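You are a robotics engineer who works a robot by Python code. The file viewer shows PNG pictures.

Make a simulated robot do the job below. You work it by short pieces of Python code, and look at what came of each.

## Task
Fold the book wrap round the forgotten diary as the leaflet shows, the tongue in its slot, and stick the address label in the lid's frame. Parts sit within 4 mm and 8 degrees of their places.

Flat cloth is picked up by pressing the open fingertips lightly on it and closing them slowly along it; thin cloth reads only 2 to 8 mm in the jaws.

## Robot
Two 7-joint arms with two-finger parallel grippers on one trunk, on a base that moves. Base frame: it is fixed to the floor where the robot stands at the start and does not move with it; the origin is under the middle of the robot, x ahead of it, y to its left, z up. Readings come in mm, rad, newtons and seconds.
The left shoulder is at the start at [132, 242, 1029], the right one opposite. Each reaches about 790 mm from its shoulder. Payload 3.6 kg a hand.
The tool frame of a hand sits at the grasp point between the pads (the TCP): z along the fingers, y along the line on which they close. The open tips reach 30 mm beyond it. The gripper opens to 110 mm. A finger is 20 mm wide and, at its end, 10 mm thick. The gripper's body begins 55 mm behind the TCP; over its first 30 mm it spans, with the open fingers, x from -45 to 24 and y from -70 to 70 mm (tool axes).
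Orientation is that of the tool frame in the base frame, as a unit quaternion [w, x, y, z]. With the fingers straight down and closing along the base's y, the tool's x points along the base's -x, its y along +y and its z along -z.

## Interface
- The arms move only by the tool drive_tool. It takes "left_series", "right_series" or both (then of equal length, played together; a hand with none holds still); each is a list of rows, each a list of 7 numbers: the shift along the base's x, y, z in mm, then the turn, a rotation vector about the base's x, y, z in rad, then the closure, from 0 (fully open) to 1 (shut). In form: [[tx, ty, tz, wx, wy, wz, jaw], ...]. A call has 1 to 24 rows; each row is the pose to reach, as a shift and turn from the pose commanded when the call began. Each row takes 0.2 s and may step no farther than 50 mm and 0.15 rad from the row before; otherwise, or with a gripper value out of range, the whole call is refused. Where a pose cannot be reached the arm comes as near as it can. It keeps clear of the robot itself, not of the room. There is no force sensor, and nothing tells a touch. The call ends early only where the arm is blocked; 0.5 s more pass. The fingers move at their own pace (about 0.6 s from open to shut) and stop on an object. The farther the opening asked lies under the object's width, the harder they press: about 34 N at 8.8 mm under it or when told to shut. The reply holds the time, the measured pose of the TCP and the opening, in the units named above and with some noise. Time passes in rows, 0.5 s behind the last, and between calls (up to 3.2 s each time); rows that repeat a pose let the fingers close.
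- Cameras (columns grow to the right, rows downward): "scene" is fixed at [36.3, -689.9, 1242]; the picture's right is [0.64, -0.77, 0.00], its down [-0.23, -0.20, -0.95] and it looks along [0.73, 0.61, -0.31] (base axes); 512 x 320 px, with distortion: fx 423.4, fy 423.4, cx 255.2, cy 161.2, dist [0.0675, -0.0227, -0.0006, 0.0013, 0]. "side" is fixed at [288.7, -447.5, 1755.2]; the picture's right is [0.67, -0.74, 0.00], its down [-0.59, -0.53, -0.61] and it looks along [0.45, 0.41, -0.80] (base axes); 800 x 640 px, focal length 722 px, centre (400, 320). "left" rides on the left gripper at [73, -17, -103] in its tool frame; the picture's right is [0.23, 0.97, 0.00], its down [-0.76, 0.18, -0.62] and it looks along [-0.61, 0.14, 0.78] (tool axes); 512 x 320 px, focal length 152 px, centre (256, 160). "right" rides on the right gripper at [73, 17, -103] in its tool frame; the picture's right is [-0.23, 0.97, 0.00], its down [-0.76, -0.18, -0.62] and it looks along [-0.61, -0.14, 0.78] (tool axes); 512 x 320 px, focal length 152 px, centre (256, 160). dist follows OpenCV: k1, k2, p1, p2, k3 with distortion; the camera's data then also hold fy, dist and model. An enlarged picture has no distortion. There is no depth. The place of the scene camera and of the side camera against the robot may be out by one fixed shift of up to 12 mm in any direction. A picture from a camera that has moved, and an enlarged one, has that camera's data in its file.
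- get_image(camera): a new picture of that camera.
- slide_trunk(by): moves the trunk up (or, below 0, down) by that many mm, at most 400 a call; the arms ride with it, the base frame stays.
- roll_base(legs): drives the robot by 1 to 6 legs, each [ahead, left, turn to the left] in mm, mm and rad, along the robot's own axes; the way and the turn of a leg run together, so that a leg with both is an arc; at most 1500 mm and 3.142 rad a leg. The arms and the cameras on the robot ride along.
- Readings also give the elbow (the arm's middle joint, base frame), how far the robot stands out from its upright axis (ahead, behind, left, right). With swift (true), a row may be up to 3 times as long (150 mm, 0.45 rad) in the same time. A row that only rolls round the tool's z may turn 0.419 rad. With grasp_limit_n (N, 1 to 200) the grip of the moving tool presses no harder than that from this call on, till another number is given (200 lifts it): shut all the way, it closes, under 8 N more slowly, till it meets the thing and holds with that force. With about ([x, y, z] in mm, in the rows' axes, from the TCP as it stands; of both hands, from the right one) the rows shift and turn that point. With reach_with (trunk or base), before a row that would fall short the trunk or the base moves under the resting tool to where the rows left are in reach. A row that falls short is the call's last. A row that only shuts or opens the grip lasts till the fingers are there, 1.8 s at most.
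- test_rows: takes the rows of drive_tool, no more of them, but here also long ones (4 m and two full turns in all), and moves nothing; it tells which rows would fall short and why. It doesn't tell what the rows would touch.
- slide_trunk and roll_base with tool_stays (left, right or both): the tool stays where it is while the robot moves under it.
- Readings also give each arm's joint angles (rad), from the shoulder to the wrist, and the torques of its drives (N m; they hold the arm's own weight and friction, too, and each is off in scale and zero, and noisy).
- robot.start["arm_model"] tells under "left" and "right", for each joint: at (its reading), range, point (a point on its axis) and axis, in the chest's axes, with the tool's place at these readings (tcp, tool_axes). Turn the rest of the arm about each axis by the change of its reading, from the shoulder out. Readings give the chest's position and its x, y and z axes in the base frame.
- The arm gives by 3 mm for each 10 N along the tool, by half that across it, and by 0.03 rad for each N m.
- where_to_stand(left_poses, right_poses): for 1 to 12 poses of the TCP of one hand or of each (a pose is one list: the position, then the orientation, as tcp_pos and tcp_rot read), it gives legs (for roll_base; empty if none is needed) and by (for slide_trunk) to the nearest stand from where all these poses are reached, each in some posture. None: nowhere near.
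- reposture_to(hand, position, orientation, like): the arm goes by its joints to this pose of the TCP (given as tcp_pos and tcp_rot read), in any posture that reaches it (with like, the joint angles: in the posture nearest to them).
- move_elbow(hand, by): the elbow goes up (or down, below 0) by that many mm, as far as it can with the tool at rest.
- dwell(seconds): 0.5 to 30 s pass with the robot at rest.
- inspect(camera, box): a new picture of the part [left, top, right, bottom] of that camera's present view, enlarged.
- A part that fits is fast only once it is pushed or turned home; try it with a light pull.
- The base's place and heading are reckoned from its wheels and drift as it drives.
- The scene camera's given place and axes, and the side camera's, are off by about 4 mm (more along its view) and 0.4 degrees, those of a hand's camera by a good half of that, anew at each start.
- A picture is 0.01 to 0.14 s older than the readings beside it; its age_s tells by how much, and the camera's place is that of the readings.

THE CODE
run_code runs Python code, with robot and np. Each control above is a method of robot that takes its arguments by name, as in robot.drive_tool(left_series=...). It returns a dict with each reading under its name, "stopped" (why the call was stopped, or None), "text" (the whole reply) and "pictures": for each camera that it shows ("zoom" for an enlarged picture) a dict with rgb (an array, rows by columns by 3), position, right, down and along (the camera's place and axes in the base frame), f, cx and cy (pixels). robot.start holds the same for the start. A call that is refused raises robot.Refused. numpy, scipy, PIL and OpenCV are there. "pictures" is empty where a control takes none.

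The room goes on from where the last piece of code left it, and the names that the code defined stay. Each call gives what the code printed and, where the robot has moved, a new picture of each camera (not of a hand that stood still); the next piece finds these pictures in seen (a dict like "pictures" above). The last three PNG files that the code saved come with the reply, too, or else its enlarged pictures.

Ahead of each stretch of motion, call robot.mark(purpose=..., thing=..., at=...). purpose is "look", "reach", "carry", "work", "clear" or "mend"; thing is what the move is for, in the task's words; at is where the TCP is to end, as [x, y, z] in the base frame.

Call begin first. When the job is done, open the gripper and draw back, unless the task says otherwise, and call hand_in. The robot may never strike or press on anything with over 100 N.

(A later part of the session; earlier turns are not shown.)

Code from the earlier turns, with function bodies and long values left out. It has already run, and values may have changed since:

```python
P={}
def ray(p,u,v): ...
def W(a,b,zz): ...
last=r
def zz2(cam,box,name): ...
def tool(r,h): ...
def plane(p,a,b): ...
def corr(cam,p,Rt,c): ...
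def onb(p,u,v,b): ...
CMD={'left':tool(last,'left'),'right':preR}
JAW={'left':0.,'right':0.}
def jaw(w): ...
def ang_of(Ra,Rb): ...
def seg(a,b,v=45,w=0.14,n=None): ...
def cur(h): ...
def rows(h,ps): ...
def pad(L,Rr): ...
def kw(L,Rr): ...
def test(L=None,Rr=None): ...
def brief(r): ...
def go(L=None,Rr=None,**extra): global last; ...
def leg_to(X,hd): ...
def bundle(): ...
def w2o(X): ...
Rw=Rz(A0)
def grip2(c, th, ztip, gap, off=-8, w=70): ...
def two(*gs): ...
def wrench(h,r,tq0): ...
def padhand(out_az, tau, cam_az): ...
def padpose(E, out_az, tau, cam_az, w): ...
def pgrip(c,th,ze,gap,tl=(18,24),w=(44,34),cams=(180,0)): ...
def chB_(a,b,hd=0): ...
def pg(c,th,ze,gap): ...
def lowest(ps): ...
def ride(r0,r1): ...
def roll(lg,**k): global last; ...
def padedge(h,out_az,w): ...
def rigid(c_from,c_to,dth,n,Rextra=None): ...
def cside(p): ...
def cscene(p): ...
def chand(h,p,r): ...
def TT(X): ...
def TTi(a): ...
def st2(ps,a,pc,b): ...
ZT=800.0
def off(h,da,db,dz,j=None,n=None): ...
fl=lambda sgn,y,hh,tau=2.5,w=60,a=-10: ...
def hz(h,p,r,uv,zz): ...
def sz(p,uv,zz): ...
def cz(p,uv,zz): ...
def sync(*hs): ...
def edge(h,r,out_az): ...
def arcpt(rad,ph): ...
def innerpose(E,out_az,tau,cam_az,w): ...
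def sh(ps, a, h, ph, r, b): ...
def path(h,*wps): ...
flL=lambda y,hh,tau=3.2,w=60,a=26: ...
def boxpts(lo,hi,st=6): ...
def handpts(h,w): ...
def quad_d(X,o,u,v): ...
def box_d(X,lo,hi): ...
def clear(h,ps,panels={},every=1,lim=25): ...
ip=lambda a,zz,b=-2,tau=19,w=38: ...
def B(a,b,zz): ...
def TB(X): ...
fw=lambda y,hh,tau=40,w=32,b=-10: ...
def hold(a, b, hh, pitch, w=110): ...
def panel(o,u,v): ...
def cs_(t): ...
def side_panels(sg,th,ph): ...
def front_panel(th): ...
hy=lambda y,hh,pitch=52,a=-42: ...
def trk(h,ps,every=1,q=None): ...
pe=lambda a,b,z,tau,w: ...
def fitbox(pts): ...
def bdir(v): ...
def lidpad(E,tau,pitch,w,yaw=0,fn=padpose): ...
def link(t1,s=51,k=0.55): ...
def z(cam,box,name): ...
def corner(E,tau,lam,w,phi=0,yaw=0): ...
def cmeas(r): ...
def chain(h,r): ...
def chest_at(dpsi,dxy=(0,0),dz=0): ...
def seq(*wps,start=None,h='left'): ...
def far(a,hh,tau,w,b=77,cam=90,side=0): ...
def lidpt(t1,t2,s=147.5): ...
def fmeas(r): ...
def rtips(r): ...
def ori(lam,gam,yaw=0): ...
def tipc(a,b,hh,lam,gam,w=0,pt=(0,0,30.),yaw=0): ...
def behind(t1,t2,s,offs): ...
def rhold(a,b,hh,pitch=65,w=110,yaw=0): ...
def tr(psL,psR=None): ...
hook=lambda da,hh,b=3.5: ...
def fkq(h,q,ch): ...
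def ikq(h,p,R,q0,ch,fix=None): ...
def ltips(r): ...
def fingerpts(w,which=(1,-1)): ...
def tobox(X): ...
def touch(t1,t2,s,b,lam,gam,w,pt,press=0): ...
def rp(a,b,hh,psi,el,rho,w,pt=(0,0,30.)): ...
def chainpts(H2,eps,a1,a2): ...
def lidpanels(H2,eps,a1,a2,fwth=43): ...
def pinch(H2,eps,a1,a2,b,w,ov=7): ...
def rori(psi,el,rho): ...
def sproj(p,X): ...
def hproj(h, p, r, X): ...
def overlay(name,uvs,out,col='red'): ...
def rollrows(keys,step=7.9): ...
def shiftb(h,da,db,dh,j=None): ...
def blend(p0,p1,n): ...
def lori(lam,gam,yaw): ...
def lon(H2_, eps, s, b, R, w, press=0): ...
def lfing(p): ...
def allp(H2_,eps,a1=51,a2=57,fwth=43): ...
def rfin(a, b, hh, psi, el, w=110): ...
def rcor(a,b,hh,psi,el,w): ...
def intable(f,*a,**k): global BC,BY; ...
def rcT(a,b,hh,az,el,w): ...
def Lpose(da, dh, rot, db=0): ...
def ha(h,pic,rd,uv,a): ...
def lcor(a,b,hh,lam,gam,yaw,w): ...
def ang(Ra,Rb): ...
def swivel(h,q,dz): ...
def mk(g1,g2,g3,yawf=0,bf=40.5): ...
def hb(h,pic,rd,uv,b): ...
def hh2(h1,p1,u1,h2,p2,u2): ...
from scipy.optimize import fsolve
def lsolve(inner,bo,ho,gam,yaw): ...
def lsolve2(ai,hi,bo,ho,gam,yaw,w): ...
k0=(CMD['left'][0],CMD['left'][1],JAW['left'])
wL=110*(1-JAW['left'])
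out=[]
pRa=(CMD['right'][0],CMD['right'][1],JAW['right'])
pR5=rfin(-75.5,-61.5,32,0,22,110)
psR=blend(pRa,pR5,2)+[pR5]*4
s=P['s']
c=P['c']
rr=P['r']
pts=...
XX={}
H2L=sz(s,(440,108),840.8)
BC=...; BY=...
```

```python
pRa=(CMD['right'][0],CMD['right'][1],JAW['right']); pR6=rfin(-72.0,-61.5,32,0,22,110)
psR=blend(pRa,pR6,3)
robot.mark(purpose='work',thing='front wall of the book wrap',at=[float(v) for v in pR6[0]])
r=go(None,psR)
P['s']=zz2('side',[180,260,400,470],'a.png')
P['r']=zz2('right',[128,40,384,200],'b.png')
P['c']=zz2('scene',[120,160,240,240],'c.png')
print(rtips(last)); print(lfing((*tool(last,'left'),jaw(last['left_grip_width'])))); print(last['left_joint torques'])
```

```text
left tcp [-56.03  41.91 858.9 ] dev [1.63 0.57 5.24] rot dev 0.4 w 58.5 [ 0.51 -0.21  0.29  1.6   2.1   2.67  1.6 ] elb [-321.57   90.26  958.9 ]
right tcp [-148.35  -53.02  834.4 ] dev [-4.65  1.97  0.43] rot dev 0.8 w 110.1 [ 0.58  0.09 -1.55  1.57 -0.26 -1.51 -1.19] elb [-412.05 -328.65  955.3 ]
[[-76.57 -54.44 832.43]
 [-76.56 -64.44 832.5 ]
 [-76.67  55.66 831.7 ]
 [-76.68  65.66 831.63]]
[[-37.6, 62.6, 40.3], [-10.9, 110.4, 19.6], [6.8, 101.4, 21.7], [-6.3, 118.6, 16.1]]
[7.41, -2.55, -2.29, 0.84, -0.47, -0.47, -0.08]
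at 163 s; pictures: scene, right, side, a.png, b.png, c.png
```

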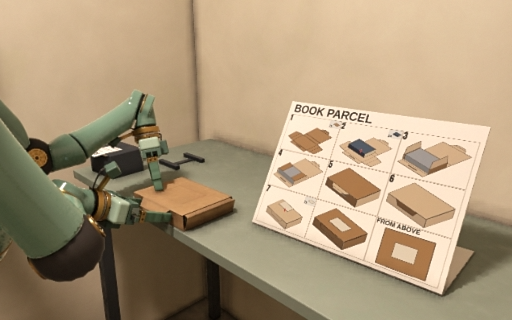

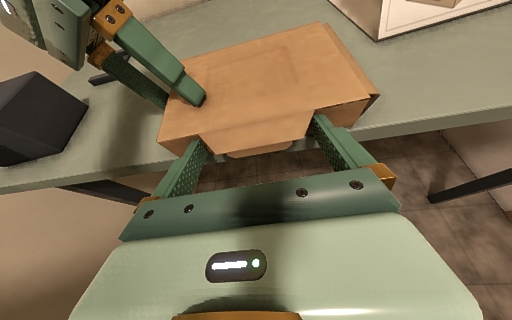

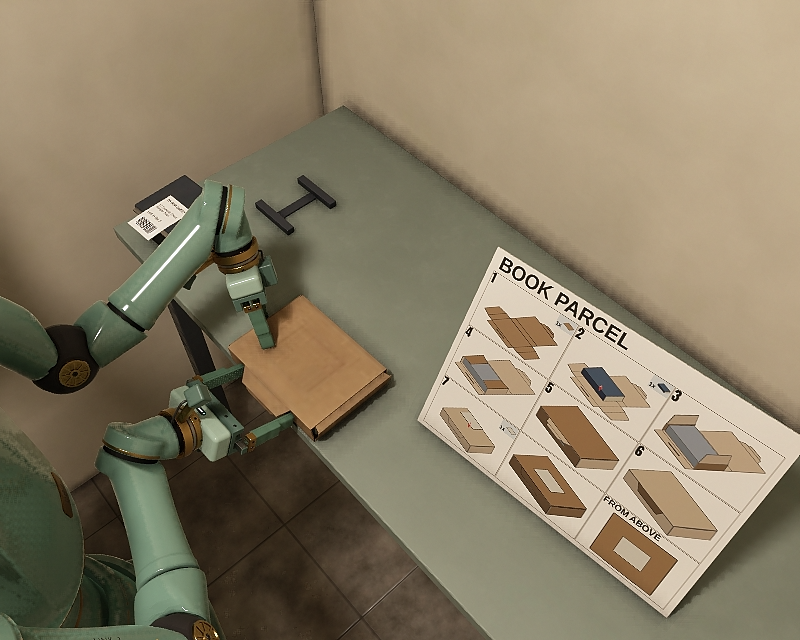

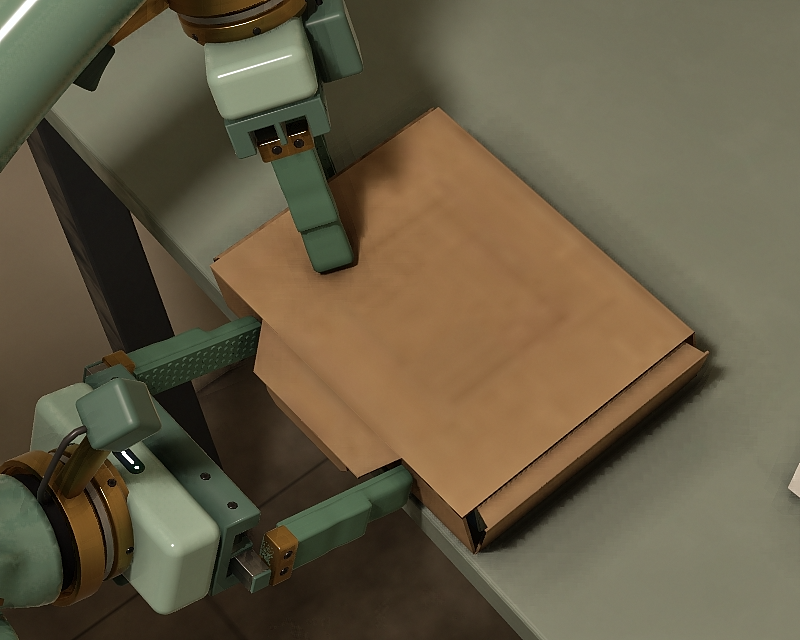

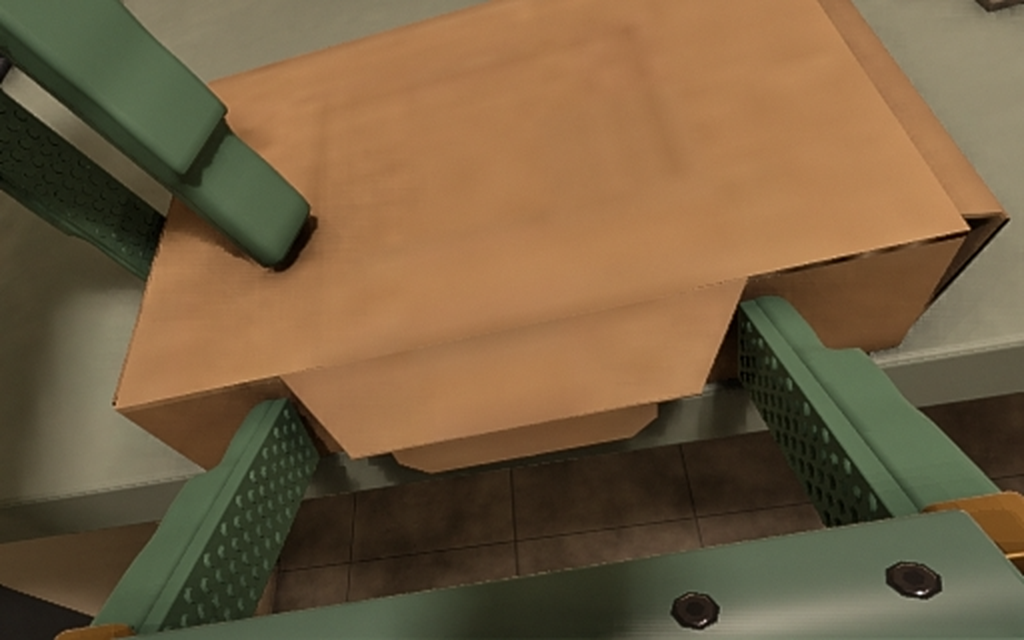

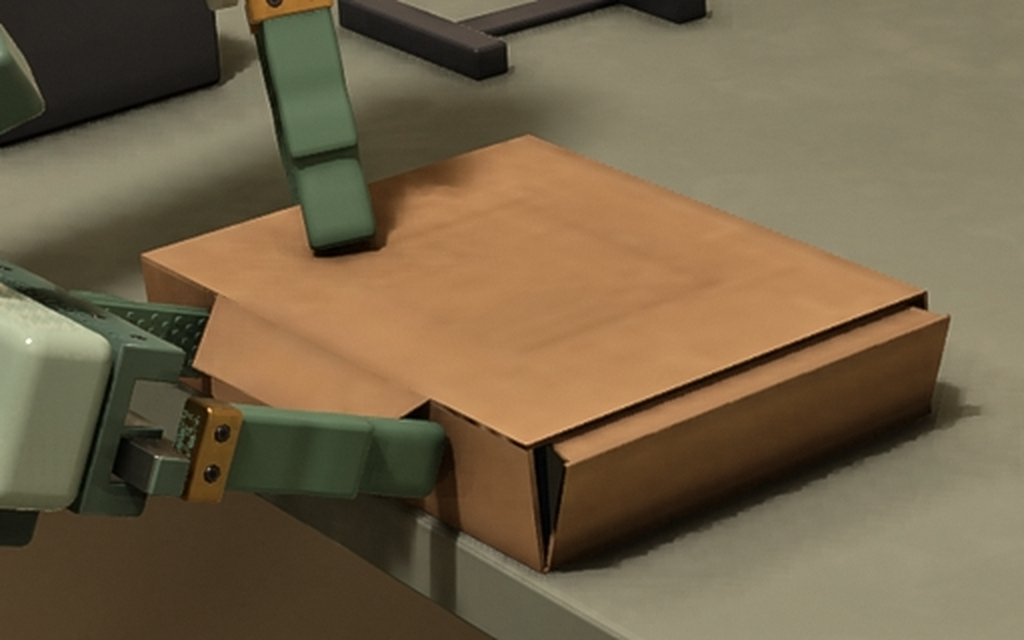

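```python
P['s2']=zz2('side',[225,345,345,445],'a.png')
P['l']=zz2('left',[110,35,290,135],'b.png')
P['r2']=zz2('right',[190,100,330,170],'c.png')
```

```text
at 163 s; pictures: a.png, b.png, c.png
```

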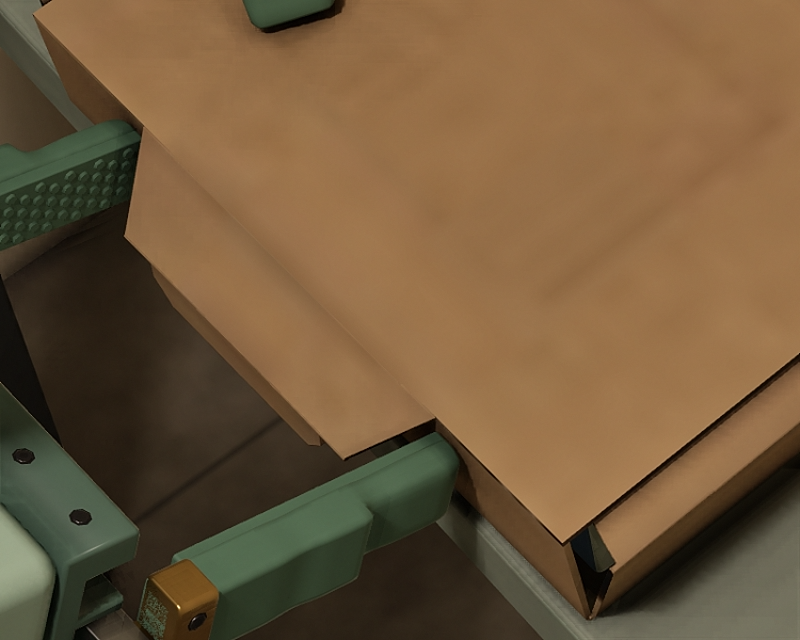

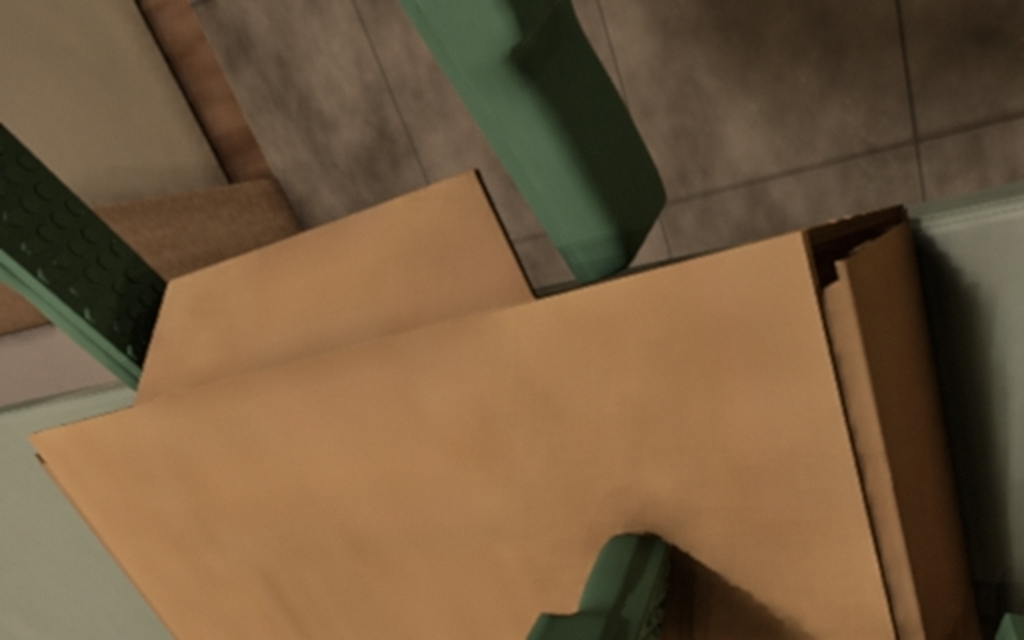

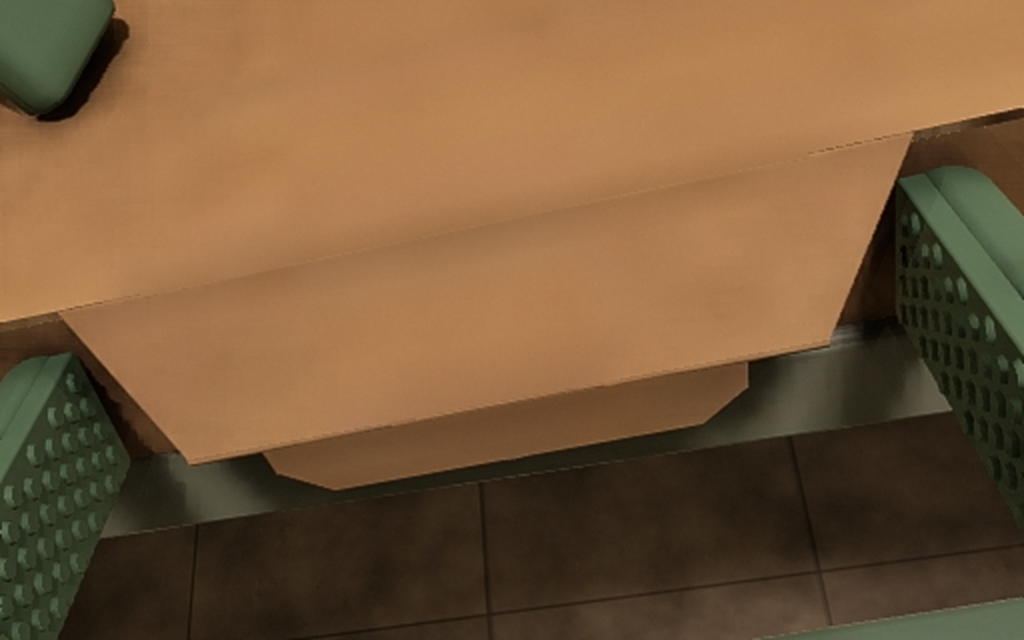

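```python
s=P['s'];c=P['c'];r2=P['r2'];s2=P['s2'];l=P['l']
pts={'FRbase':((477,554),(545,572)),'H2R':((695,333),(927,292)),'lidR':((462,518),(527,446)),'lidL':((210,266),(141,254)),'rwF':((487,531),(567,463)),'rwB':((709,353),(950,316)),'flapR':((402,458),(428,400)),'flapL':((262,319),(217,293)),'kneeL':((254,372),(192,367))}
XX={}
for k,(u,v) in pts.items():
    X,e=st2(s,u,c,v); XX[k]=X; print(k,e)
H2L=sz(s,(437,107),840.8)
BC,BY=fitbox([(XX['FRbase'],(-72.2,-100)),(XX['lidR'],(-74,-100)),(XX['lidL'],(-74,99.5)),(XX['H2R'],(74,-100)),(H2L,(74,99.5)),(XX['rwF'],(-71.7,-111.5)),(XX['rwB'],(71.7,-111.5))])
print(BC,BY)
for k,X in XX.items(): print(k,X,TB(X))
for k,(u,v) in {'kneeR':((345,458),(829,344)),'kneeL':((124,236),(190,463)),'endR':((309,443),(703,424)),'endL':((168,296),(336,490)),'flapR':((435,418),(913,131)),'flapL':((143,126),(59,312))}.items():
    X,e=sh(s2,u,'right',r2,last,v); print('s+r',k,TB(X),e)
for k,(u,v) in {'kneeR':((168,281),(829,344)),'kneeL':((476,169),(190,463)),'flapR':((134,405),(913,131)),'flapL':((534,298),(59,312))}.items():
    print('l+r',k,hh2('left',l,u,'right',r2,v))
for k,uv,b_ in (('kneeR',(829,344),-42),('kneeL',(190,463),42),('endR',(703,424),-26),('endL',(336,490),26),('flapR',(913,131),-54),('flapL',(59,312),54)):
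    print(k,hb('right',r2,last,uv,b_+1.5))
print(rtips(last))
print('table edge',[TB(cz(c,u,800)) for u in ((545,590),(420,517))])
```

```text
FRbase 0.2
H2R 0.0
lidR 0.2
lidL 0.1
rwF 0.0
rwB 0.0
flapR 0.3
flapL 0.1
kneeL 0.1
res [[-0.4, 0.1], [1.2, -0.6], [0.3, 0.3], [0.5, 0.4], [-0.0, -0.2], [-1.1, -0.3], [-0.5, 0.3]]
[-39.86 -51.08] 1.978710488009278
FRbase [-108.16 -153.58  801.44] [ -71.8  -100.08  801.44]
H2R [  37.05 -148.91  840.79] [  73.49 -100.42  840.79]
lidR [-111.55 -153.    840.67] [-75.16 -99.38 840.67]
lidL [-117.59   45.52  840.98] [-74.34  99.23 840.98]
rwF [-106.57 -164.7   837.91] [ -70.59 -111.25  837.91]
rwB [  36.1  -160.32  836.71] [  72.15 -111.79  836.71]
flapR [-113.11 -107.95  840.13] [-75.17 -54.31 840.13]
flapL [-116.6     1.48  840.81] [-74.88  55.18 840.81]
kneeL [-134.05  -12.14  826.24] [-92.79  42.17 826.24]
s+r kneeR [-93.69 -41.11 824.97] 1.5
s+r kneeL [-92.    44.46 821.83] 0.8
s+r endR [-93.82 -25.11 811.91] 1.5
s+r endL [-93.73  27.61 813.26] 2.4
s+r flapR [-75.8  -54.53 838.89] 1.1
s+r flapL [-73.58  57.49 835.97] 0.6
l+r kneeR (array([-94.2, -42.2,  25.2]), np.float64(1.2))
l+r kneeL (array([-93.8,  41.6,  25.3]), np.float64(1.0))
l+r flapR (array([-75.7, -55.5,  38.2]), np.float64(0.6))
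l+r flapL (array([-75.9,  54.5,  39.1]), np.float64(0.8))
kneeR [-98.6 -40.5  29.7]
kneeL [-92.7  43.5  22. ]
endR [-103.8  -24.5   25.6]
endL [-92.2  27.5   7.2]
flapR [-82.8 -52.5  45. ]
flapL [-75.7  55.5  37.8]
[[-77.26 -53.43 832.43]
 [-77.31 -63.43 832.5 ]
 [-76.66  56.67 831.7 ]
 [-76.6   66.67 831.63]]
table edge [array([ -76.75, -106.19,  800.  ]), array([-74.42, -44.38, 800.  ])]
at 163 s; pictures: none, as the robot has not moved
```

```python
print('finger corner l+r',hh2('left',l,(583,281),'right',r2,(72,353)))
print('s+r',[ (TB(sh(s2,u,'right',r2,last,v)[0])) for u,v in (((437,433),(896,180)),((140,133),(72,353)))])
import math
def tuck(pathF,el=12,mu=0.3,muw=0.5,hg=(-1.0,22.8),r1=37.5,r2_=55,rad=1.0,nst=60,log=False,a0=None):
    # x inward (wall face 0), y up (slot centre 0); finger corner path; quasi-static with stick-slip springs
    k1=1.058*57.3;k2=0.627*57.3;kc=40.;t=0.8
    q=np.radians([r1,r2_]) if a0 is None else np.radians(a0); q0=np.radians([r1,r2_]); st={}
    e=math.radians(el); zf=np.array([math.cos(e),-math.sin(e)]); xf=np.array([math.sin(e),math.cos(e)])
    H=np.array(hg); out=[]
    def geo(q):
        d1=np.array([-math.cos(q[0]),-math.sin(q[0])]); d2=np.array([-math.cos(q[0]+q[1]),-math.sin(q[0]+q[1])]); K=H+22*d1; return d1,d2,K,K+13*d2
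    def boxd(p,c,ax,ay,hx,hy):
        u=np.array([(p-c)@ax,(p-c)@ay]); d=np.abs(u)-[hx,hy]
        if d.max()<=0:
            i=int(d.argmax()); return d[i],(ax,ay)[i]*np.sign(u[i])
        v=np.maximum(d,0)*np.sign(u); n=np.linalg.norm(v); return n,(ax*v[0]+ay*v[1])/n
    X=np.array([1.,0]);Y=np.array([0,1.])
    def contacts(q,F):
        d1,d2,K,E=geo(q); cs=[]
        Fc=F-rad*zf-rad*xf; cF=Fc-30*zf-(10-rad)*xf
        Ec=E-t*d2
        for nm,p,link in (('E',Ec,2),('K',K,1)):
            d,n=boxd(p,cF,zf,xf,30,10-rad); cs.append((nm+'f',d-t-rad,n,p-t*n,link,mu,1))
            for w_,c_,hy in (('lo',np.array([0.8,-12.4]),10),('up',np.array([0.8,11.4]),9)):
                d,n=boxd(p,c_,X,Y,0.8,hy); cs.append((nm+w_,d-t,n,p-t*n,link,muw,0))
        for nm,p,r_,m,mv in (('c',Fc,rad,mu,1),('s1',np.array([0.1,-2.5]),0.1,muw,0),('s2',np.array([1.5,-2.5]),0.1,muw,0),('s3',np.array([0.1,2.5]),0.1,muw,0)):
            for link,A,d_,Ln in ((2,K,d2,12.2),(1,H,d1,22)):
                s_=(p-A)@d_
                if 0.2<s_<Ln-0.2:
                    v=A+s_*d_-p; n=np.linalg.norm(v); cs.append((nm+str(link),n-t-r_,v/n,p+r_*v/n,link,m,mv))
        return [c_ for c_ in cs if c_[1]<0],K,E
    Fp=np.array(pathF[0],float)
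    for wp in pathF[1:]:
        wp=np.array(wp,float); n_=max(2,int(np.linalg.norm(wp-Fp)/0.1)); F0=Fp.copy()
        for i in range(1,n_+1):
            F=F0+(wp-F0)*i/n_; dF=F-Fp; Fp=F; qs=q.copy()
            for it in range(nst):
                cs,K,E=contacts(q,F); g=-np.array([k1,k2])*(q-q0); Hs=np.diag([k1,k2])+np.eye(2)*30; new={}
                for nm,d,n,p,link,m,mv in cs:
                    J=np.array([[-(p-H)[1],-(p-K)[1]*(link==2)],[(p-H)[0],(p-K)[0]*(link==2)]]); tt=np.array([-n[1],n[0]])
                    N=-kc*d; sl=st.get(nm,0)+tt@(J@(q-qs)-dF*mv); T=-kc*sl; stick=abs(T)<=m*N
                    if not stick: T=math.copysign(m*N,T)
                    new[nm]=-T/kc; g+=J.T@(N*n+T*tt); Jn=J.T@n; Jt=J.T@tt
                    Hs+=kc*np.outer(Jn,Jn)+kc*np.outer(Jt,Jt)*(1 if stick else 0.15)
                dq=np.linalg.solve(Hs,g); nn=np.abs(dq).max()
                if nn>0.01: dq*=0.01/nn
                q=q+0.7*dq
                if nn<2e-5: break
            st=new
        cs,K,E=contacts(q,Fp); out.append((np.round(np.degrees(q),1),np.round(E,1),[(c_[0],round(-kc*c_[1],1)) for c_ in cs]))
        if log: print(wp,*out[-1])
    return out
import time
t0=time.time()
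o=tuck([(-22,0.5),(-18,0),(-11,-3.5),(-7,-3.8),(-4.5,-2),(-2.5,-0.3),(-0.8,0.5),(-0.8,-3),(-5,-6)],log=True)
print(time.time()-t0)
```

```text
finger corner l+r (array([-75.8,  57.4,  30.6]), np.float64(0.8))
s+r [array([-75.68, -53.56, 830.84]), array([-72.92,  61.42, 826.99])]
[-18.   0.] [38.6 56.1] [-17.1  -3.9] [('c2', np.float64(0.1))]
[-11.   -3.5] [50.9 64.1] [-9.4 -6.1] [('c2', np.float64(0.5))]
[-7.  -3.8] [57.  71.3] [-4.9 -5.9] [('c2', np.float64(1.0))]
[-4.5 -2. ] [58.1 87.4] [-1.9 -3.2] [('c2', np.float64(2.1))]
[-2.5 -0.3] [ 60.2 100.1] [ 0.3 -0.7] [('c2', np.float64(3.0))]
[-0.8  0.5] [ 63.6 106. ] [2.  0.7] [('Kf', np.float64(13.4)), ('c2', np.float64(3.4))]
[-0.8 -3. ] [61.6 89.6] [-0.1 -2.8] [('Ef', np.float64(0.0)), ('Elo', np.float64(0.3)), ('c2', np.float64(1.8))]
[-5. -6.] [41.  66.2] [-13.8  -4. ] [('Ef', np.float64(0.6))]
2.129175901412964
at 163 s; pictures: none, as the robot has not moved
```

```python
def trial(pth,el=10,**k):
    res=[]
    for mu in (0.15,0.25,0.4,0.8):
        row=[]
        for dy in (-1.2,0,1.2):
            o=tuck([(x,y+dy) for x,y in pth],el=el,mu=mu,nst=25,**k)
            fm=max([c_[1] for oo in o for c_ in oo[2]]+[0])
            row.append('%5.1f,%4.1f>%5.1f(%2.0f)'%(o[-3][1][0],o[-3][1][1],o[-1][1][0],fm))
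        print('mu',mu,' | '.join(row))
cands={'A':[(-21,4.5),(-18,4),(-12,-0.5),(-8.5,-1.5),(-6,-1),(-3.5,-0.8),(-0.5,-1.3),(-0.5,-4.5),(-4,-6)],
'B':[(-21,4.5),(-18,4),(-12,0),(-8,-0.5),(-6,0.3),(-3.5,0),(-0.5,-1),(-0.5,-4.5),(-4,-6)],
'C':[(-21,6),(-18,5.5),(-12,1.5),(-9,0),(-6,0.3),(-3.5,-0.3),(-0.5,-1.3),(-0.5,-4.5),(-4,-6)]}
t0=time.time()
for k,pth in cands.items():
    print(k); trial(pth)
print(time.time()-t0)
```

```text
A
mu 0.15   0.1,-2.2>-17.9( 3) |   1.8,-1.5>-18.0( 3) |   0.9, 0.2>-19.9(32)
mu 0.25   0.1,-2.2>-17.9( 5) |   3.0,-1.9>  3.0( 3) |  -0.3,-7.0> -4.6(38)
mu 0.4   0.1,-2.2>-17.9(16) |  -0.0,-6.0> -4.9(52) |  -0.3,-6.9> -4.6(39)
mu 0.8   1.3,-4.7>-17.9(58) |   4.4,-5.2>  3.0(52) |  -0.3,-7.2> -4.8(43)
B
mu 0.15   0.4,-2.0>-17.9( 3) |   1.6,-1.1>-18.0( 4) |  -0.3,-6.8> -4.5(66)
mu 0.25   0.4,-2.0>-17.9( 3) |   5.8,-2.4>  5.7(20) |  -0.4,-7.6> -4.6(67)
mu 0.4   0.4,-2.0>-17.9(23) |   4.3,-1.9>  4.2(52) |  -0.6,-8.3> -4.6(68)
mu 0.8   0.8,-3.7>-17.9(44) |  -0.0,-4.9> -4.7(60) |  -0.4,-7.5> -4.8(59)
C
mu 0.15   0.1,-2.2>-17.9( 3) |   1.7,-1.5>-18.0(39) |  -0.7,-12.2> -2.8(29)
mu 0.25   0.1,-2.2>-17.9( 7) |  -0.2,-7.2> -4.8(72) |  -0.7,-12.2> -2.6(29)
mu 0.4   0.7,-3.8>-17.9(40) |  -0.2,-7.5> -4.9(54) |  -0.7,-12.2> -2.3(46)
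mu 0.8   3.1,-4.8>  3.0(38) |   5.6,-7.2>  3.0(44) |  -0.5,-10.9> -4.8(67)
64.2141900062561
at 163 s; pictures: none, as the robot has not moved
```

```python
def fork(pathF,mu=1.0,muw=0.5,hg=(-1.0,22.8),r1=37.5,r2_=55,rad=0.5,nst=30,log=False,kx=3.0,ky=1.8,step=0.15):
    # rows: (x,y,el,w) of the lower pad's front edge
    k1=1.058*57.3;k2=0.627*57.3;kc=40.;t=0.8
    q=np.array([math.radians(r1),math.radians(r2_),0,0]); q0=q.copy(); st={}; KK=np.array([k1,k2,kx,ky])
    Hx,Hy=hg; out=[]
    def contacts(q,F):
        x,y,el,w=F; x+=q[2]; y+=q[3]; e=math.radians(el); zx,zy=math.cos(e),-math.sin(e); ux,uy=math.sin(e),math.cos(e)
        d1=(-math.cos(q[0]),-math.sin(q[0])); d2=(-math.cos(q[0]+q[1]),-math.sin(q[0]+q[1])); K=(Hx+22*d1[0],Hy+22*d1[1]); E=(K[0]+13*d2[0],K[1]+13*d2[1]); Ec=(E[0]-t*d2[0],E[1]-t*d2[1]); cs=[]
        def boxd(p,c,ax,ay,hx,hy):
            u0=(p[0]-c[0])*ax[0]+(p[1]-c[1])*ax[1]; u1=(p[0]-c[0])*ay[0]+(p[1]-c[1])*ay[1]; a_=abs(u0)-hx; b_=abs(u1)-hy; s0=math.copysign(1,u0); s1=math.copysign(1,u1)
            if a_<=0 and b_<=0: return (a_,(ax[0]*s0,ax[1]*s0)) if a_>b_ else (b_,(ay[0]*s1,ay[1]*s1))
            v0=max(a_,0)*s0; v1=max(b_,0)*s1; n=math.hypot(v0,v1); return n,((ax[0]*v0+ay[0]*v1)/n,(ax[1]*v0+ay[1]*v1)/n)
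        P_=lambda s,u:(x+s*zx+u*ux,y+s*zy+u*uy)
        for nm,p,link in (('E',Ec,2),('K',K,1)):
            for f_,c_ in (('l',P_(-30-rad,-5)),('u',P_(-30-rad,w+5))):
                d,n=boxd(p,c_,(zx,zy),(ux,uy),30,5-rad)
                if d-t-rad<0: cs.append((nm+f_,d-t-rad,n,(p[0]-t*n[0],p[1]-t*n[1]),link,mu,1))
            for w_,c_,hy in (('lo',(0.8,-12.4),10),('up',(0.8,11.4),9)):
                d,n=boxd(p,c_,(1,0),(0,1),0.8,hy)
                if d<t: cs.append((nm+w_,d-t,n,(p[0]-t*n[0],p[1]-t*n[1]),link,muw,0))
        for nm,p,r_,m,mv in (('cl',P_(-rad,-rad),rad,mu,1),('cu',P_(-rad,w+rad),rad,mu,1),('cv',P_(-2,w+8),2,0.3,1),('s1',(0.1,-2.5),0.1,muw,0),('s2',(1.5,-2.5),0.1,muw,0),('s3',(0.1,2.5),0.1,muw,0)):
            for link,A,d_,Ln in ((2,K,d2,12.2),(1,hg,d1,22)):
                s_=(p[0]-A[0])*d_[0]+(p[1]-A[1])*d_[1]
                if 0.2<s_<Ln-0.2:
                    v=(A[0]+s_*d_[0]-p[0],A[1]+s_*d_[1]-p[1]); n=math.hypot(*v)
                    if n<t+r_: cs.append((nm+str(link),n-t-r_,(v[0]/n,v[1]/n),(p[0]+r_*v[0]/n,p[1]+r_*v[1]/n),link,m,mv))
        return cs,K,E
    Fp=np.array(pathF[0],float)
    for wp in pathF[1:]:
        wp=np.array(wp,float); n_=max(2,int(np.linalg.norm((wp-Fp)*[1,1,0.25,1])/step)); F0=Fp.copy()
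        for i in range(1,n_+1):
            F=F0+(wp-F0)*i/n_; dF=(F-Fp); Fp=F; qs=q.copy()
            for it in range(nst):
                cs,K,E=contacts(q,F); g=-KK*(q-q0); Hs=np.diag(KK+[30,30,1,1]); new={}
                for nm,d,n,p,link,m,mv in cs:
                    n=np.array(n); J=np.array([[-(p[1]-Hy),-(p[1]-K[1])*(link==2),-mv,0],[(p[0]-Hx),(p[0]-K[0])*(link==2),0,-mv]]); tt=np.array([-n[1],n[0]])
                    dd=dF[:2]+(np.array([0,dF[3]]) if nm[:2] in('cu','cv','Eu','Ku') and mv else 0)
                    N=-kc*d; sl=st.get(nm,0)+tt@(J@(q-qs)-dd*mv); T=-kc*sl; stick=abs(T)<=m*N
                    if not stick: T=math.copysign(m*N,T)
                    new[nm]=-T/kc; g+=J.T@(N*n+T*tt); Jn=J.T@n; Jt=J.T@tt
                    Hs+=kc*np.outer(Jn,Jn)+kc*np.outer(Jt,Jt)*(1 if stick else 0.15)
                dq=np.linalg.solve(Hs,g); nn=np.abs(dq*[1,1,0.05,0.05]).max()
                if nn>0.01: dq*=0.01/nn
                q=q+0.7*dq
                if nn<3e-5: break
            st=new
        cs,K,E=contacts(q,Fp); out.append((np.round(np.degrees(q[:2]),1),np.round(E,1),np.round(q[2:],1),[(c_[0],float(round(-kc*c_[1],1))) for c_ in cs]))
        if log: print(wp,*out[-1])
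    return out
def mkp(xy,el,w): return [(x,y,el,w) for x,y in xy]
base=[(-21,-0.5),(-18,-1),(-14,-2.5),(-10,-2.8),(-7,-1),(-5,0.8),(-3,1.2),(-1.5,0.5),(0,-1),(1.5,-2)]
t0=time.time()
o=fork(mkp(base,-10,14),log=True); print(time.time()-t0)
```

```text
[-18.  -1. -10.  14.] [38.5 57.7] [-16.8  -3.8] [-0.  -0.1] [('El', 0.2)]
[-14.   -2.5 -10.   14. ] [45.  62.8] [-12.6  -5.1] [-0.1 -0.1] [('cl2', 0.5)]
[-10.   -2.8 -10.   14. ] [50.5 70.9] [-8.2 -5.3] [-0.2 -0.4] [('cl2', 1.0)]
[ -7.  -1. -10.  14.] [52.7 79.5] [-5.6 -4.3] [-1.  -1.5] [('cl2', 1.6), ('cu1', 2.1)]
[ -5.    0.8 -10.   14. ] [54.8 86.9] [-3.5 -3.2] [-1.6 -2.3] [('cl2', 2.3), ('cu1', 3.7)]
[ -3.    1.2 -10.   14. ] [61.7 83.9] [-0.7 -3.9] [-1.9 -2.9] [('cl2', 2.4), ('cu1', 4.7)]
[ -1.5   0.5 -10.   14. ] [63.6 81.6] [-0.1 -4.3] [-3.  -2.4] [('Elo', 2.1), ('cl2', 2.7), ('cu1', 6.9)]
[  0.  -1. -10.  14.] [63.9 81.2] [-0.  -4.4] [-4.3 -1. ] [('Elo', 5.2), ('cl2', 3.0), ('cu1', 10.2)]
[  1.5  -2.  -10.   14. ] [64.1 80.9] [ 0.1 -4.4] [-5.7 -0.1] [('Elo', 8.1), ('cl2', 3.4), ('cu1', 13.1)]
0.5965394973754883
at 163 s; pictures: none, as the robot has not moved
```

```python
def full(dy=0,dx=0,d0=0,el=-10,w=22):
    xy=[(-21,-0.5+d0),(-18,-1+d0),(-14,-2.3+d0),(-10,-2.4),(-7,-0.4),(-5,1.8),(-3,2.6),(-1,2.2)]
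    p=[(x+dx,y+dy,el,w) for x,y in xy]
    p+=[(-1+dx,1+dy,el,16),(0+dx,-1+dy,el,12),(1+dx,-3+dy,el,9),(2+dx,-4+dy,0,9)]
    return p
o=fork(full(),log=True)
for mu in (0.4,1.0):
  for d0 in (-1,1):
    for dy in (-1.2,0,1.2):
        o=fork(full(dy=dy,d0=d0),mu=mu); print(mu,d0,dy,[ (oo[1].tolist()) for oo in o[4:]],o[-1][0],o[-1][3])
```

```text
[-18.  -1. -10.  22.] [38.5 57.7] [-16.8  -3.8] [-0.  -0.1] [('El', 0.2)]
[-14.   -2.3 -10.   22. ] [44.6 63.8] [-12.6  -5. ] [-0.2 -0.2] [('cl2', 0.5)]
[-10.   -2.4 -10.   22. ] [49.7 73. ] [-8.2 -4.9] [-0.3 -0.5] [('cl2', 1.1)]
[ -7.   -0.4 -10.   22. ] [51.3 88.2] [-4.9 -2.8] [-0.4 -1. ] [('cl2', 2.1)]
[ -5.    1.8 -10.   22. ] [ 52.6 101.3] [-2.7 -0.4] [-0.4 -1.4] [('cl2', 2.9)]
[ -3.    2.6 -10.   22. ] [ 56.7 106.7] [-0.6  0.7] [-0.4 -1.6] [('cl2', 3.2)]
[ -1.    2.2 -10.   22. ] [ 62.  105.4] [1.4 0.5] [-0.4 -1.6] [('cl2', 3.1)]
[ -1.   1. -10.  16.] [ 60.9 110. ] [1.1 1.5] [-0.7  0.6] [('Eup', 1.7), ('cl2', 10.4), ('cu1', 8.6), ('s32', 3.8)]
[  0.  -1. -10.  12.] [60.4 95.3] [ 0.  -1.7] [-2.6  5.8] [('El', 1.6), ('Kl', 12.4), ('cu1', 18.2)]
[  1.  -3. -10.   9.] [ 55.3 101.6] [-1.6 -0.4] [-5.2  9.4] [('El', 1.8), ('Kl', 33.5), ('cu1', 38.7)]
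[ 2. -4.  0.  9.] [73.2 49.4] [-0.4 -9.2] [-4.9  5. ] [('Elo', 0.2), ('Kl', 2.4), ('cu1', 0.1), ('cv1', 19.6)]
0.4 -1 -1.2 [[-19.3, -2.2], [-19.8, -1.8], [-19.0, -2.4], [-19.8, 2.9], [-19.5, 6.4], [-18.8, 8.0], [-17.9, 7.4]] [  8.7 103.4] [('El', 82.5), ('Ku', 73.6)]
0.4 -1 0 [[-3.4, 0.0], [-1.4, 1.0], [0.6, 0.8], [-0.1, 2.2], [0.1, 6.0], [-1.4, 7.8], [0.0, 3.9]] [ 57.1 121.1] [('Eup', 1.6), ('cl2', 5.8), ('cv1', 25.2)]
0.4 -1 1.2 [[-2.3, 0.7], [-0.3, 1.8], [1.6, 1.4], [1.4, 1.4], [1.3, 1.5], [9.3, -6.8], [10.0, -6.5]] [90.7 55. ] [('cu1', 3.4), ('cv1', 7.2), ('s31', 2.2)]
0.4 1 -1.2 [[-2.7, -1.6], [-0.9, -0.4], [1.0, -0.6], [1.7, -0.2], [7.9, -4.5], [9.7, -6.7], [10.1, -6.5]] [90.8 55. ] [('cu1', 3.1), ('cv1', 7.3), ('s31', 3.3)]
0.4 1 0 [[-1.6, -1.0], [0.5, 0.3], [2.6, 0.2], [2.1, 0.3], [7.8, -4.4], [9.5, -6.7], [10.0, -6.5]] [90.8 55. ] [('cu1', 3.3), ('cv1', 7.2), ('s31', 2.8)]
0.4 1 1.2 [[-0.4, -0.3], [1.7, 1.2], [3.7, 1.2], [3.8, -0.2], [7.3, -2.1], [9.3, -6.8], [10.0, -6.5]] [90.7 55. ] [('cu1', 3.4), ('cv1', 7.2), ('s31', 2.2)]
1.0 -1 -1.2 [[-4.8, -0.4], [-2.8, 0.4], [-0.9, 0.1], [-1.5, 3.4], [-1.5, 7.6], [-3.3, 9.6], [-1.7, 5.2]] [ 51.6 126.9] [('cl2', 4.1), ('cv1', 27.4)]
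1.0 -1 0 [[-3.6, 0.1], [-1.6, 1.1], [0.4, 0.8], [-0.0, 2.8], [-0.8, 7.2], [-2.6, 9.0], [-1.0, 5.0]] [ 53.8 125.9] [('Kl', 2.1), ('cl2', 4.3), ('cv1', 25.7)]
1.0 -1 1.2 [[-2.5, 0.7], [-0.5, 1.9], [1.4, 1.4], [1.5, 1.5], [-0.0, -1.8], [-1.6, -0.5], [-1.8, -4.2]] [59.7 82.3] [('El', 8.5), ('Kl', 11.4), ('cv1', 22.4)]
1.0 1 -1.2 [[-2.9, -1.5], [-0.8, -0.4], [1.2, -0.6], [0.8, 1.5], [-0.1, 6.7], [-1.9, 8.5], [-0.0, 3.8]] [ 57.  120.6] [('Eup', 0.0), ('cl2', 4.7), ('cv1', 27.8)]
1.0 1 0 [[-1.8, -0.9], [0.3, 0.3], [2.4, 0.2], [2.1, 1.0], [0.8, -2.0], [-1.4, -2.1], [-1.1, -8.5]] [69.9 55. ] [('Kl', 3.5), ('cv1', 21.2)]
1.0 1 1.2 [[-0.7, -0.1], [1.4, 1.3], [3.5, 1.3], [3.5, 0.2], [3.3, 2.3], [3.3, 2.6], [3.0, 2.5]] [ 65.8 113. ] [('Eup', 8.6), ('Kl', 50.5), ('cl2', 48.0), ('cv1', 19.2), ('s32', 35.1)]
at 163 s; pictures: none, as the robot has not moved
```

```python
def rf(x,y,el,w,b=-12):
    # lower pad's front edge; x from the wall (inward +), y from the slot's middle
    R=rori(0,el,-90); return W(*B(x-73.7,b,ZT+18.2+y))-R@np.array([0,w/2,32.5]),R,jaw(w)
def rfnow(r=None):
    r=r or last; p,R=tool(r,'right'); w=r['right_grip_width']
    Q=tobox(np.array([p+R@np.array([0,w/2,32.5]),p+R@np.array([0,-w/2,32.5])])); return np.round(Q-[-73.7,0,18.2],1)
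pf=rf(-28,1.5,-8,24)
print('cam axis x',Rw.T@pf[1][:,0],'y',Rw.T@pf[1][:,1])
pRa=(CMD['right'][0],CMD['right'][1],JAW['right'])
m1=rfin(-104,-58,32,0,20,100)
Rm=rori(0,8,-140); m2=(W(*B(-138,-8,ZT+28)),Rm,jaw(50))
psR=seq(m1,m2,pf,start=pRa)
print(len(psR),tr(None,psR))
trk('right',psR,3)
for p_ in psR:
    w=110*(1-p_[2]); Q=tobox(np.array([p_[0]+p_[1]@np.array([x,y,32.]) for x in(-10,10) for y in (w/2,w/2+10,-w/2,-w/2-10)])); print(np.round(Q[:,0].max()+73.7,1),end=' ')
clear('right',psR,every=3)
```

```text
cam axis x [ 0.03 -1.   -0.  ] y [ 0.14  0.   -0.99]
14 every row is in reach
r 0 err 0.0 [ 0.53  0.14 -1.58  1.62 -0.35 -1.54 -1.13] elb [-430.29 -339.47  948.62] wr [-353.79  -64.93  897.85]
r 3 err 0.0 [ 0.48  0.15 -1.56  1.57 -0.57 -1.45 -0.74] elb [-446.82 -339.6   942.01] wr [-360.55  -71.18  876.38]
r 6 err 0.0 [ 0.41  0.13 -1.52  1.49 -0.77 -1.41 -0.32] elb [-462.82 -330.66  935.55] wr [-365.6   -70.34  854.44]
r 9 err 0.0 [ 0.39  0.13 -1.5   1.4  -0.98 -1.37  0.17] elb [-469.16 -328.37  933.45] wr [-366.01  -77.84  831.5 ]
r 12 err 0.0 [ 0.36  0.09 -1.47  1.28 -1.16 -1.4   0.69] elb [-474.13 -314.36  931.1 ] wr [-364.14  -76.58  807.97]
r 13 err 0.0 [ 0.35  0.06 -1.46  1.23 -1.21 -1.43  0.87] elb [-475.46 -307.24  930.49] wr [-363.02  -74.25  800.61]
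-28.4 -27.3 -26.7 -26.6 -26.9 -27.5 -28.4 -29.2 -30.0 -30.8 -29.9 -28.8 -27.9 -27.1 0 [-175.29  -58.76  832.86] 
3 [-176.4   -61.3   830.43] 
6 [-177.5   -63.84  828.  ] 
9 [-176.4   -65.52  827.6 ] 
12 [-175.29  -67.19  827.19] 
13 [-174.92  -67.75  827.06]
at 163 s; pictures: scene, side
```

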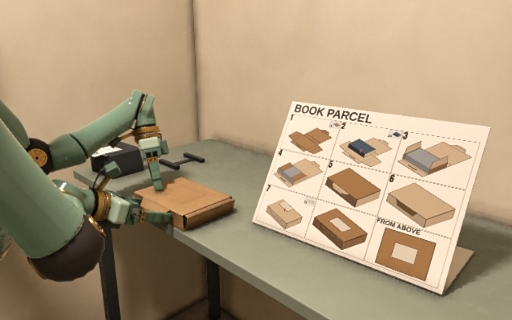

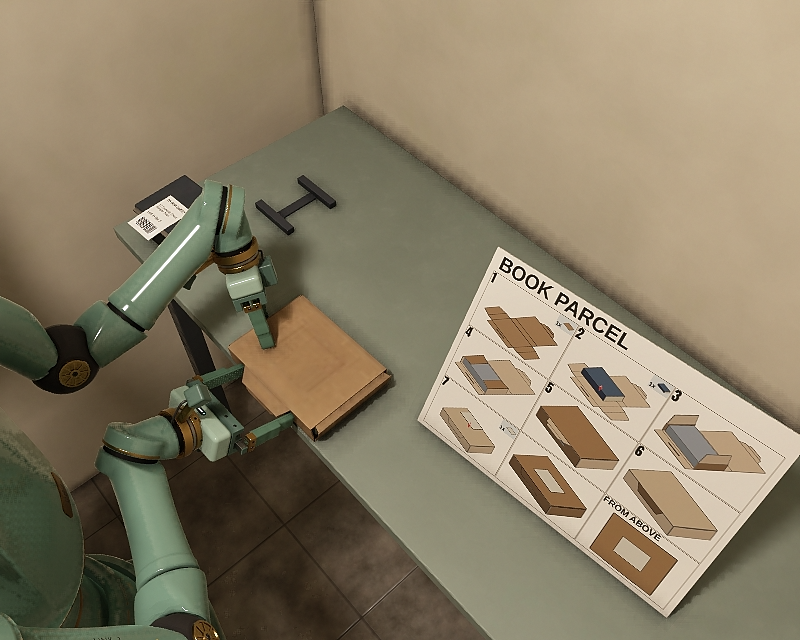

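```python
m1=rfin(-104,-61,32,0,20,110)
psR=seq(m1,m2,pf,start=pRa)
psR[1]=(psR[1][0],psR[1][1],jaw(106))
print([round(110*(1-p_[2])) for p_ in psR])
robot.mark(purpose='reach',thing='tongue of the book wrap',at=[float(v) for v in pf[0]])
r=go(None,psR)
P['s2']=zz2('side',[225,345,345,445],'a.png')
P['r']=zz2('right',[176,60,336,160],'b.png')
P['c']=zz2('scene',[130,180,210,240],'c.png')
print(rfnow()); print(lfing((*tool(last,'left'),jaw(last['left_grip_width']))))
```

```text
[110, 106, 90, 80, 70, 60, 50, 46, 43, 39, 35, 31, 28, 24]
left tcp [-56.96  41.12 859.6 ] dev [ 0.7  -0.22  5.94] rot dev 0.2 w 59.0 [ 0.51 -0.2   0.29  1.6   2.1   2.68  1.6 ] elb [-321.57   90.26  958.9 ]
right tcp [-175.76  -67.58  828.4 ] dev [-0.83  0.17  1.34] rot dev 0.7 w 24.4 [ 0.34  0.08 -1.45  1.25 -1.22 -1.41  0.85] elb [-475.57 -312.31  928.5 ]
[[-28.8 -11.4   2.5]
 [-32.1 -11.4  26.7]]
[[-38.9, 62.6, 41.2], [-11.4, 110.4, 20.2], [6.3, 101.2, 22.3], [-6.7, 118.5, 16.7]]
at 167 s; pictures: scene, right, side, a.png, b.png, c.png
```

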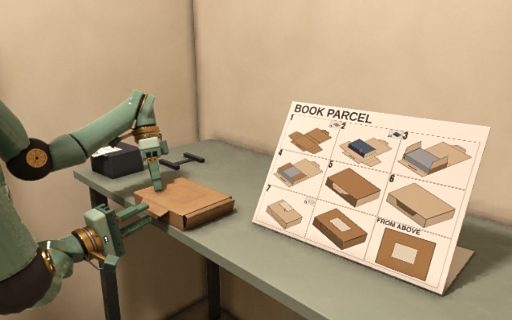

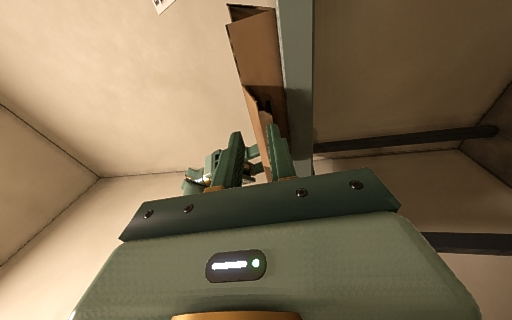

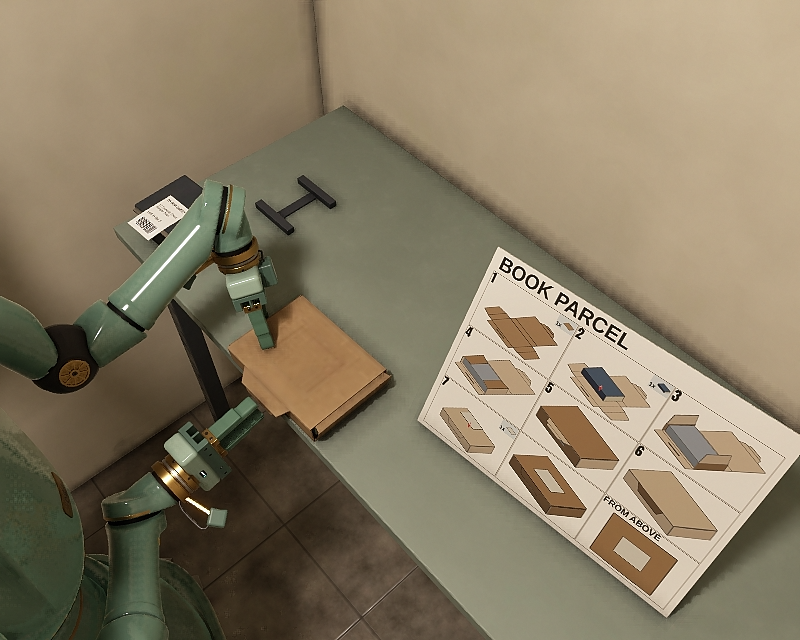

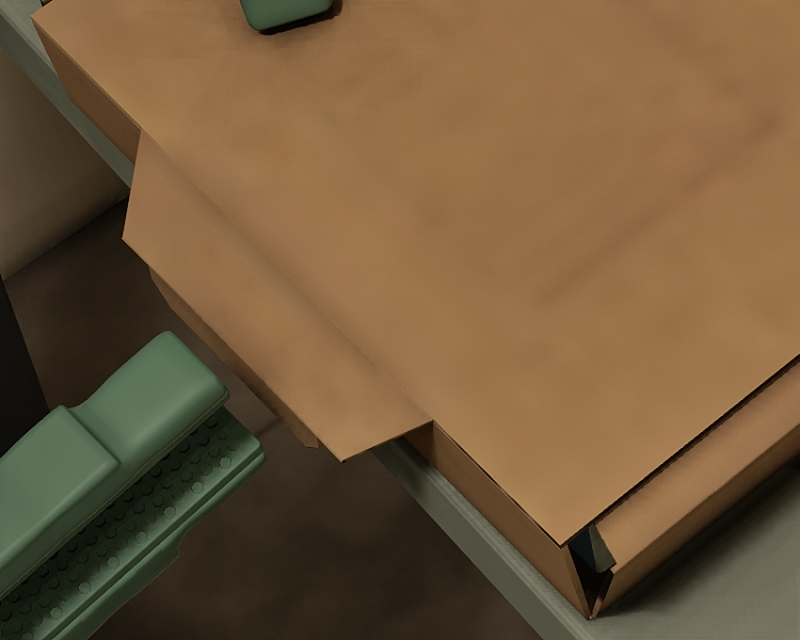

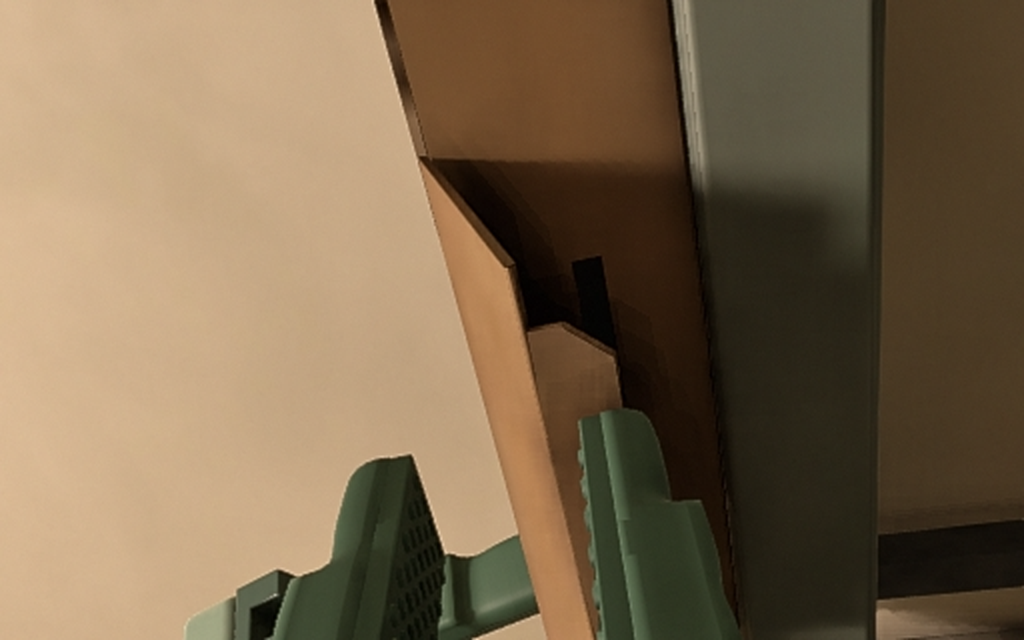

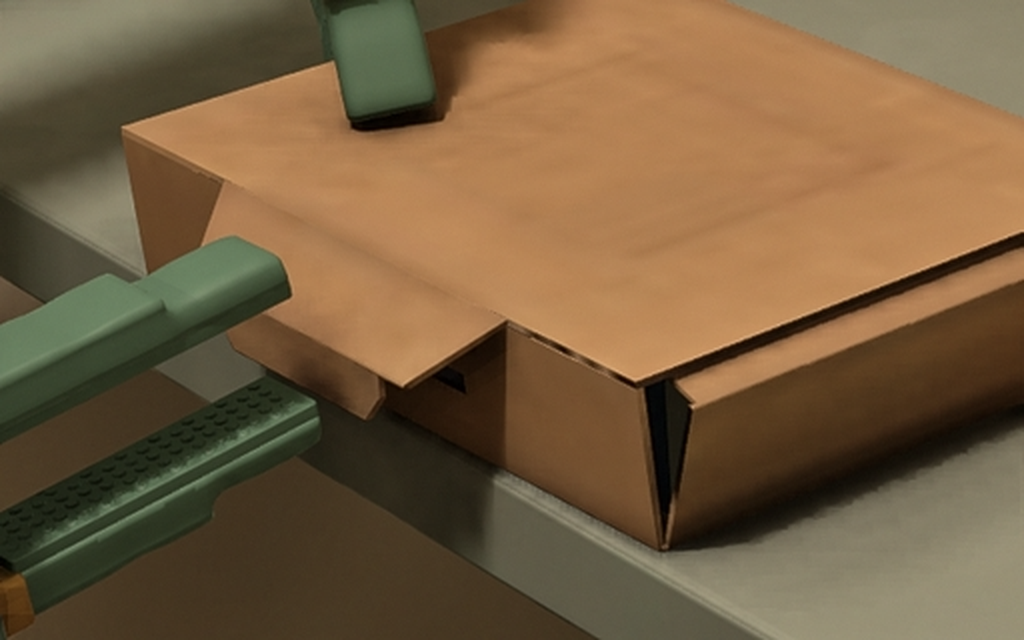

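```python
rr=P['r']; c=P['c']; s2=P['s2']
off0=np.array([-73.7,0,18.2])
for k,uv,a_ in (('slot top',(572,260),-74.3),('slot bot',(601,257),-74.2),('wall bot',(687,165),-74),('hinge',(420,157),-76),('knee',(511,267),-94),('end',(614,355),-94.5),('shoulder',(562,323),-94.5),('pad',(579,420),-103.5),('upper pad',(411,455),-106.8)):
    print(k,ha('right',rr,last,uv,a_)-off0)
def ch_(pc,u,h,ph,v):
    o,d=ray(cscene(pc),u[0]/2,u[1]/2) if 'cscene' in globals() else (None,None)
for k,(u,v) in {'knee':((343,461),(402,387)),'hinge':((433,421),(505,321)),'end':((306,446),(365,419)),'pad':((262,447),(316,403)),'upad':((228,398),(291,296)),'FRbase':((590,618),(664,551)),'lidR':((565,543),(638,382))}.items():
    X,e=st2(s2,u,c,v); print(k,TB(X)-off0-[0,0,800],e)
print('slot corner scene',TB(cz(c,(466,393),815.6)),TB(cz(c,(464,374),820.6)))
for k,(u,v) in {'knee':((343,461),(511,267)),'hinge':((433,421),(420,157)),'end':((306,446),(614,355)),'pad':((262,447),(579,420)),'upad':((228,398),(411,455))}.items():
    X,e=sh(s2,u,'right',rr,last,v); print('s+r',k,TB(X)-off0-[0,0,800],e)
```

```text
slot top [ -0.6 -32.9   3.2]
slot bot [ -0.5 -32.5  -1.5]
wall bot [ -0.3 -43.7 -16.7]
hinge [ -2.3 -53.2  23.3]
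knee [-20.3 -40.1   9.3]
end [-20.8 -24.4  -3.4]
shoulder [-20.8 -30.7   3.5]
pad [-29.8 -19.    2.3]
upper pad [-33.1 -19.   28.5]
knee [-20.07 -41.25   8.6 ] 0.2
hinge [ -2.49 -54.72  22.22] 0.1
end [-20.25 -25.52  -4.04] 0.1
pad [-29.23 -21.68   1.59] 0.1
upad [-33.01 -20.99  27.5 ] 0.3
FRbase [  2.09 -99.21 -17.48] 0.3
lidR [ -1.18 -99.29  22.25] 0.2
slot corner scene [-73.21 -33.2  815.6 ] [-73.88 -34.01 820.6 ]
s+r knee [-20.2  -40.78   8.99] 0.8
s+r hinge [ -2.71 -54.13  22.75] 0.9
s+r end [-20.64 -24.99  -3.64] 0.7
s+r pad [-29.75 -20.45   1.77] 1.4
s+r upad [-33.73 -20.17  27.83] 0.8
at 167 s; pictures: none, as the robot has not moved
```

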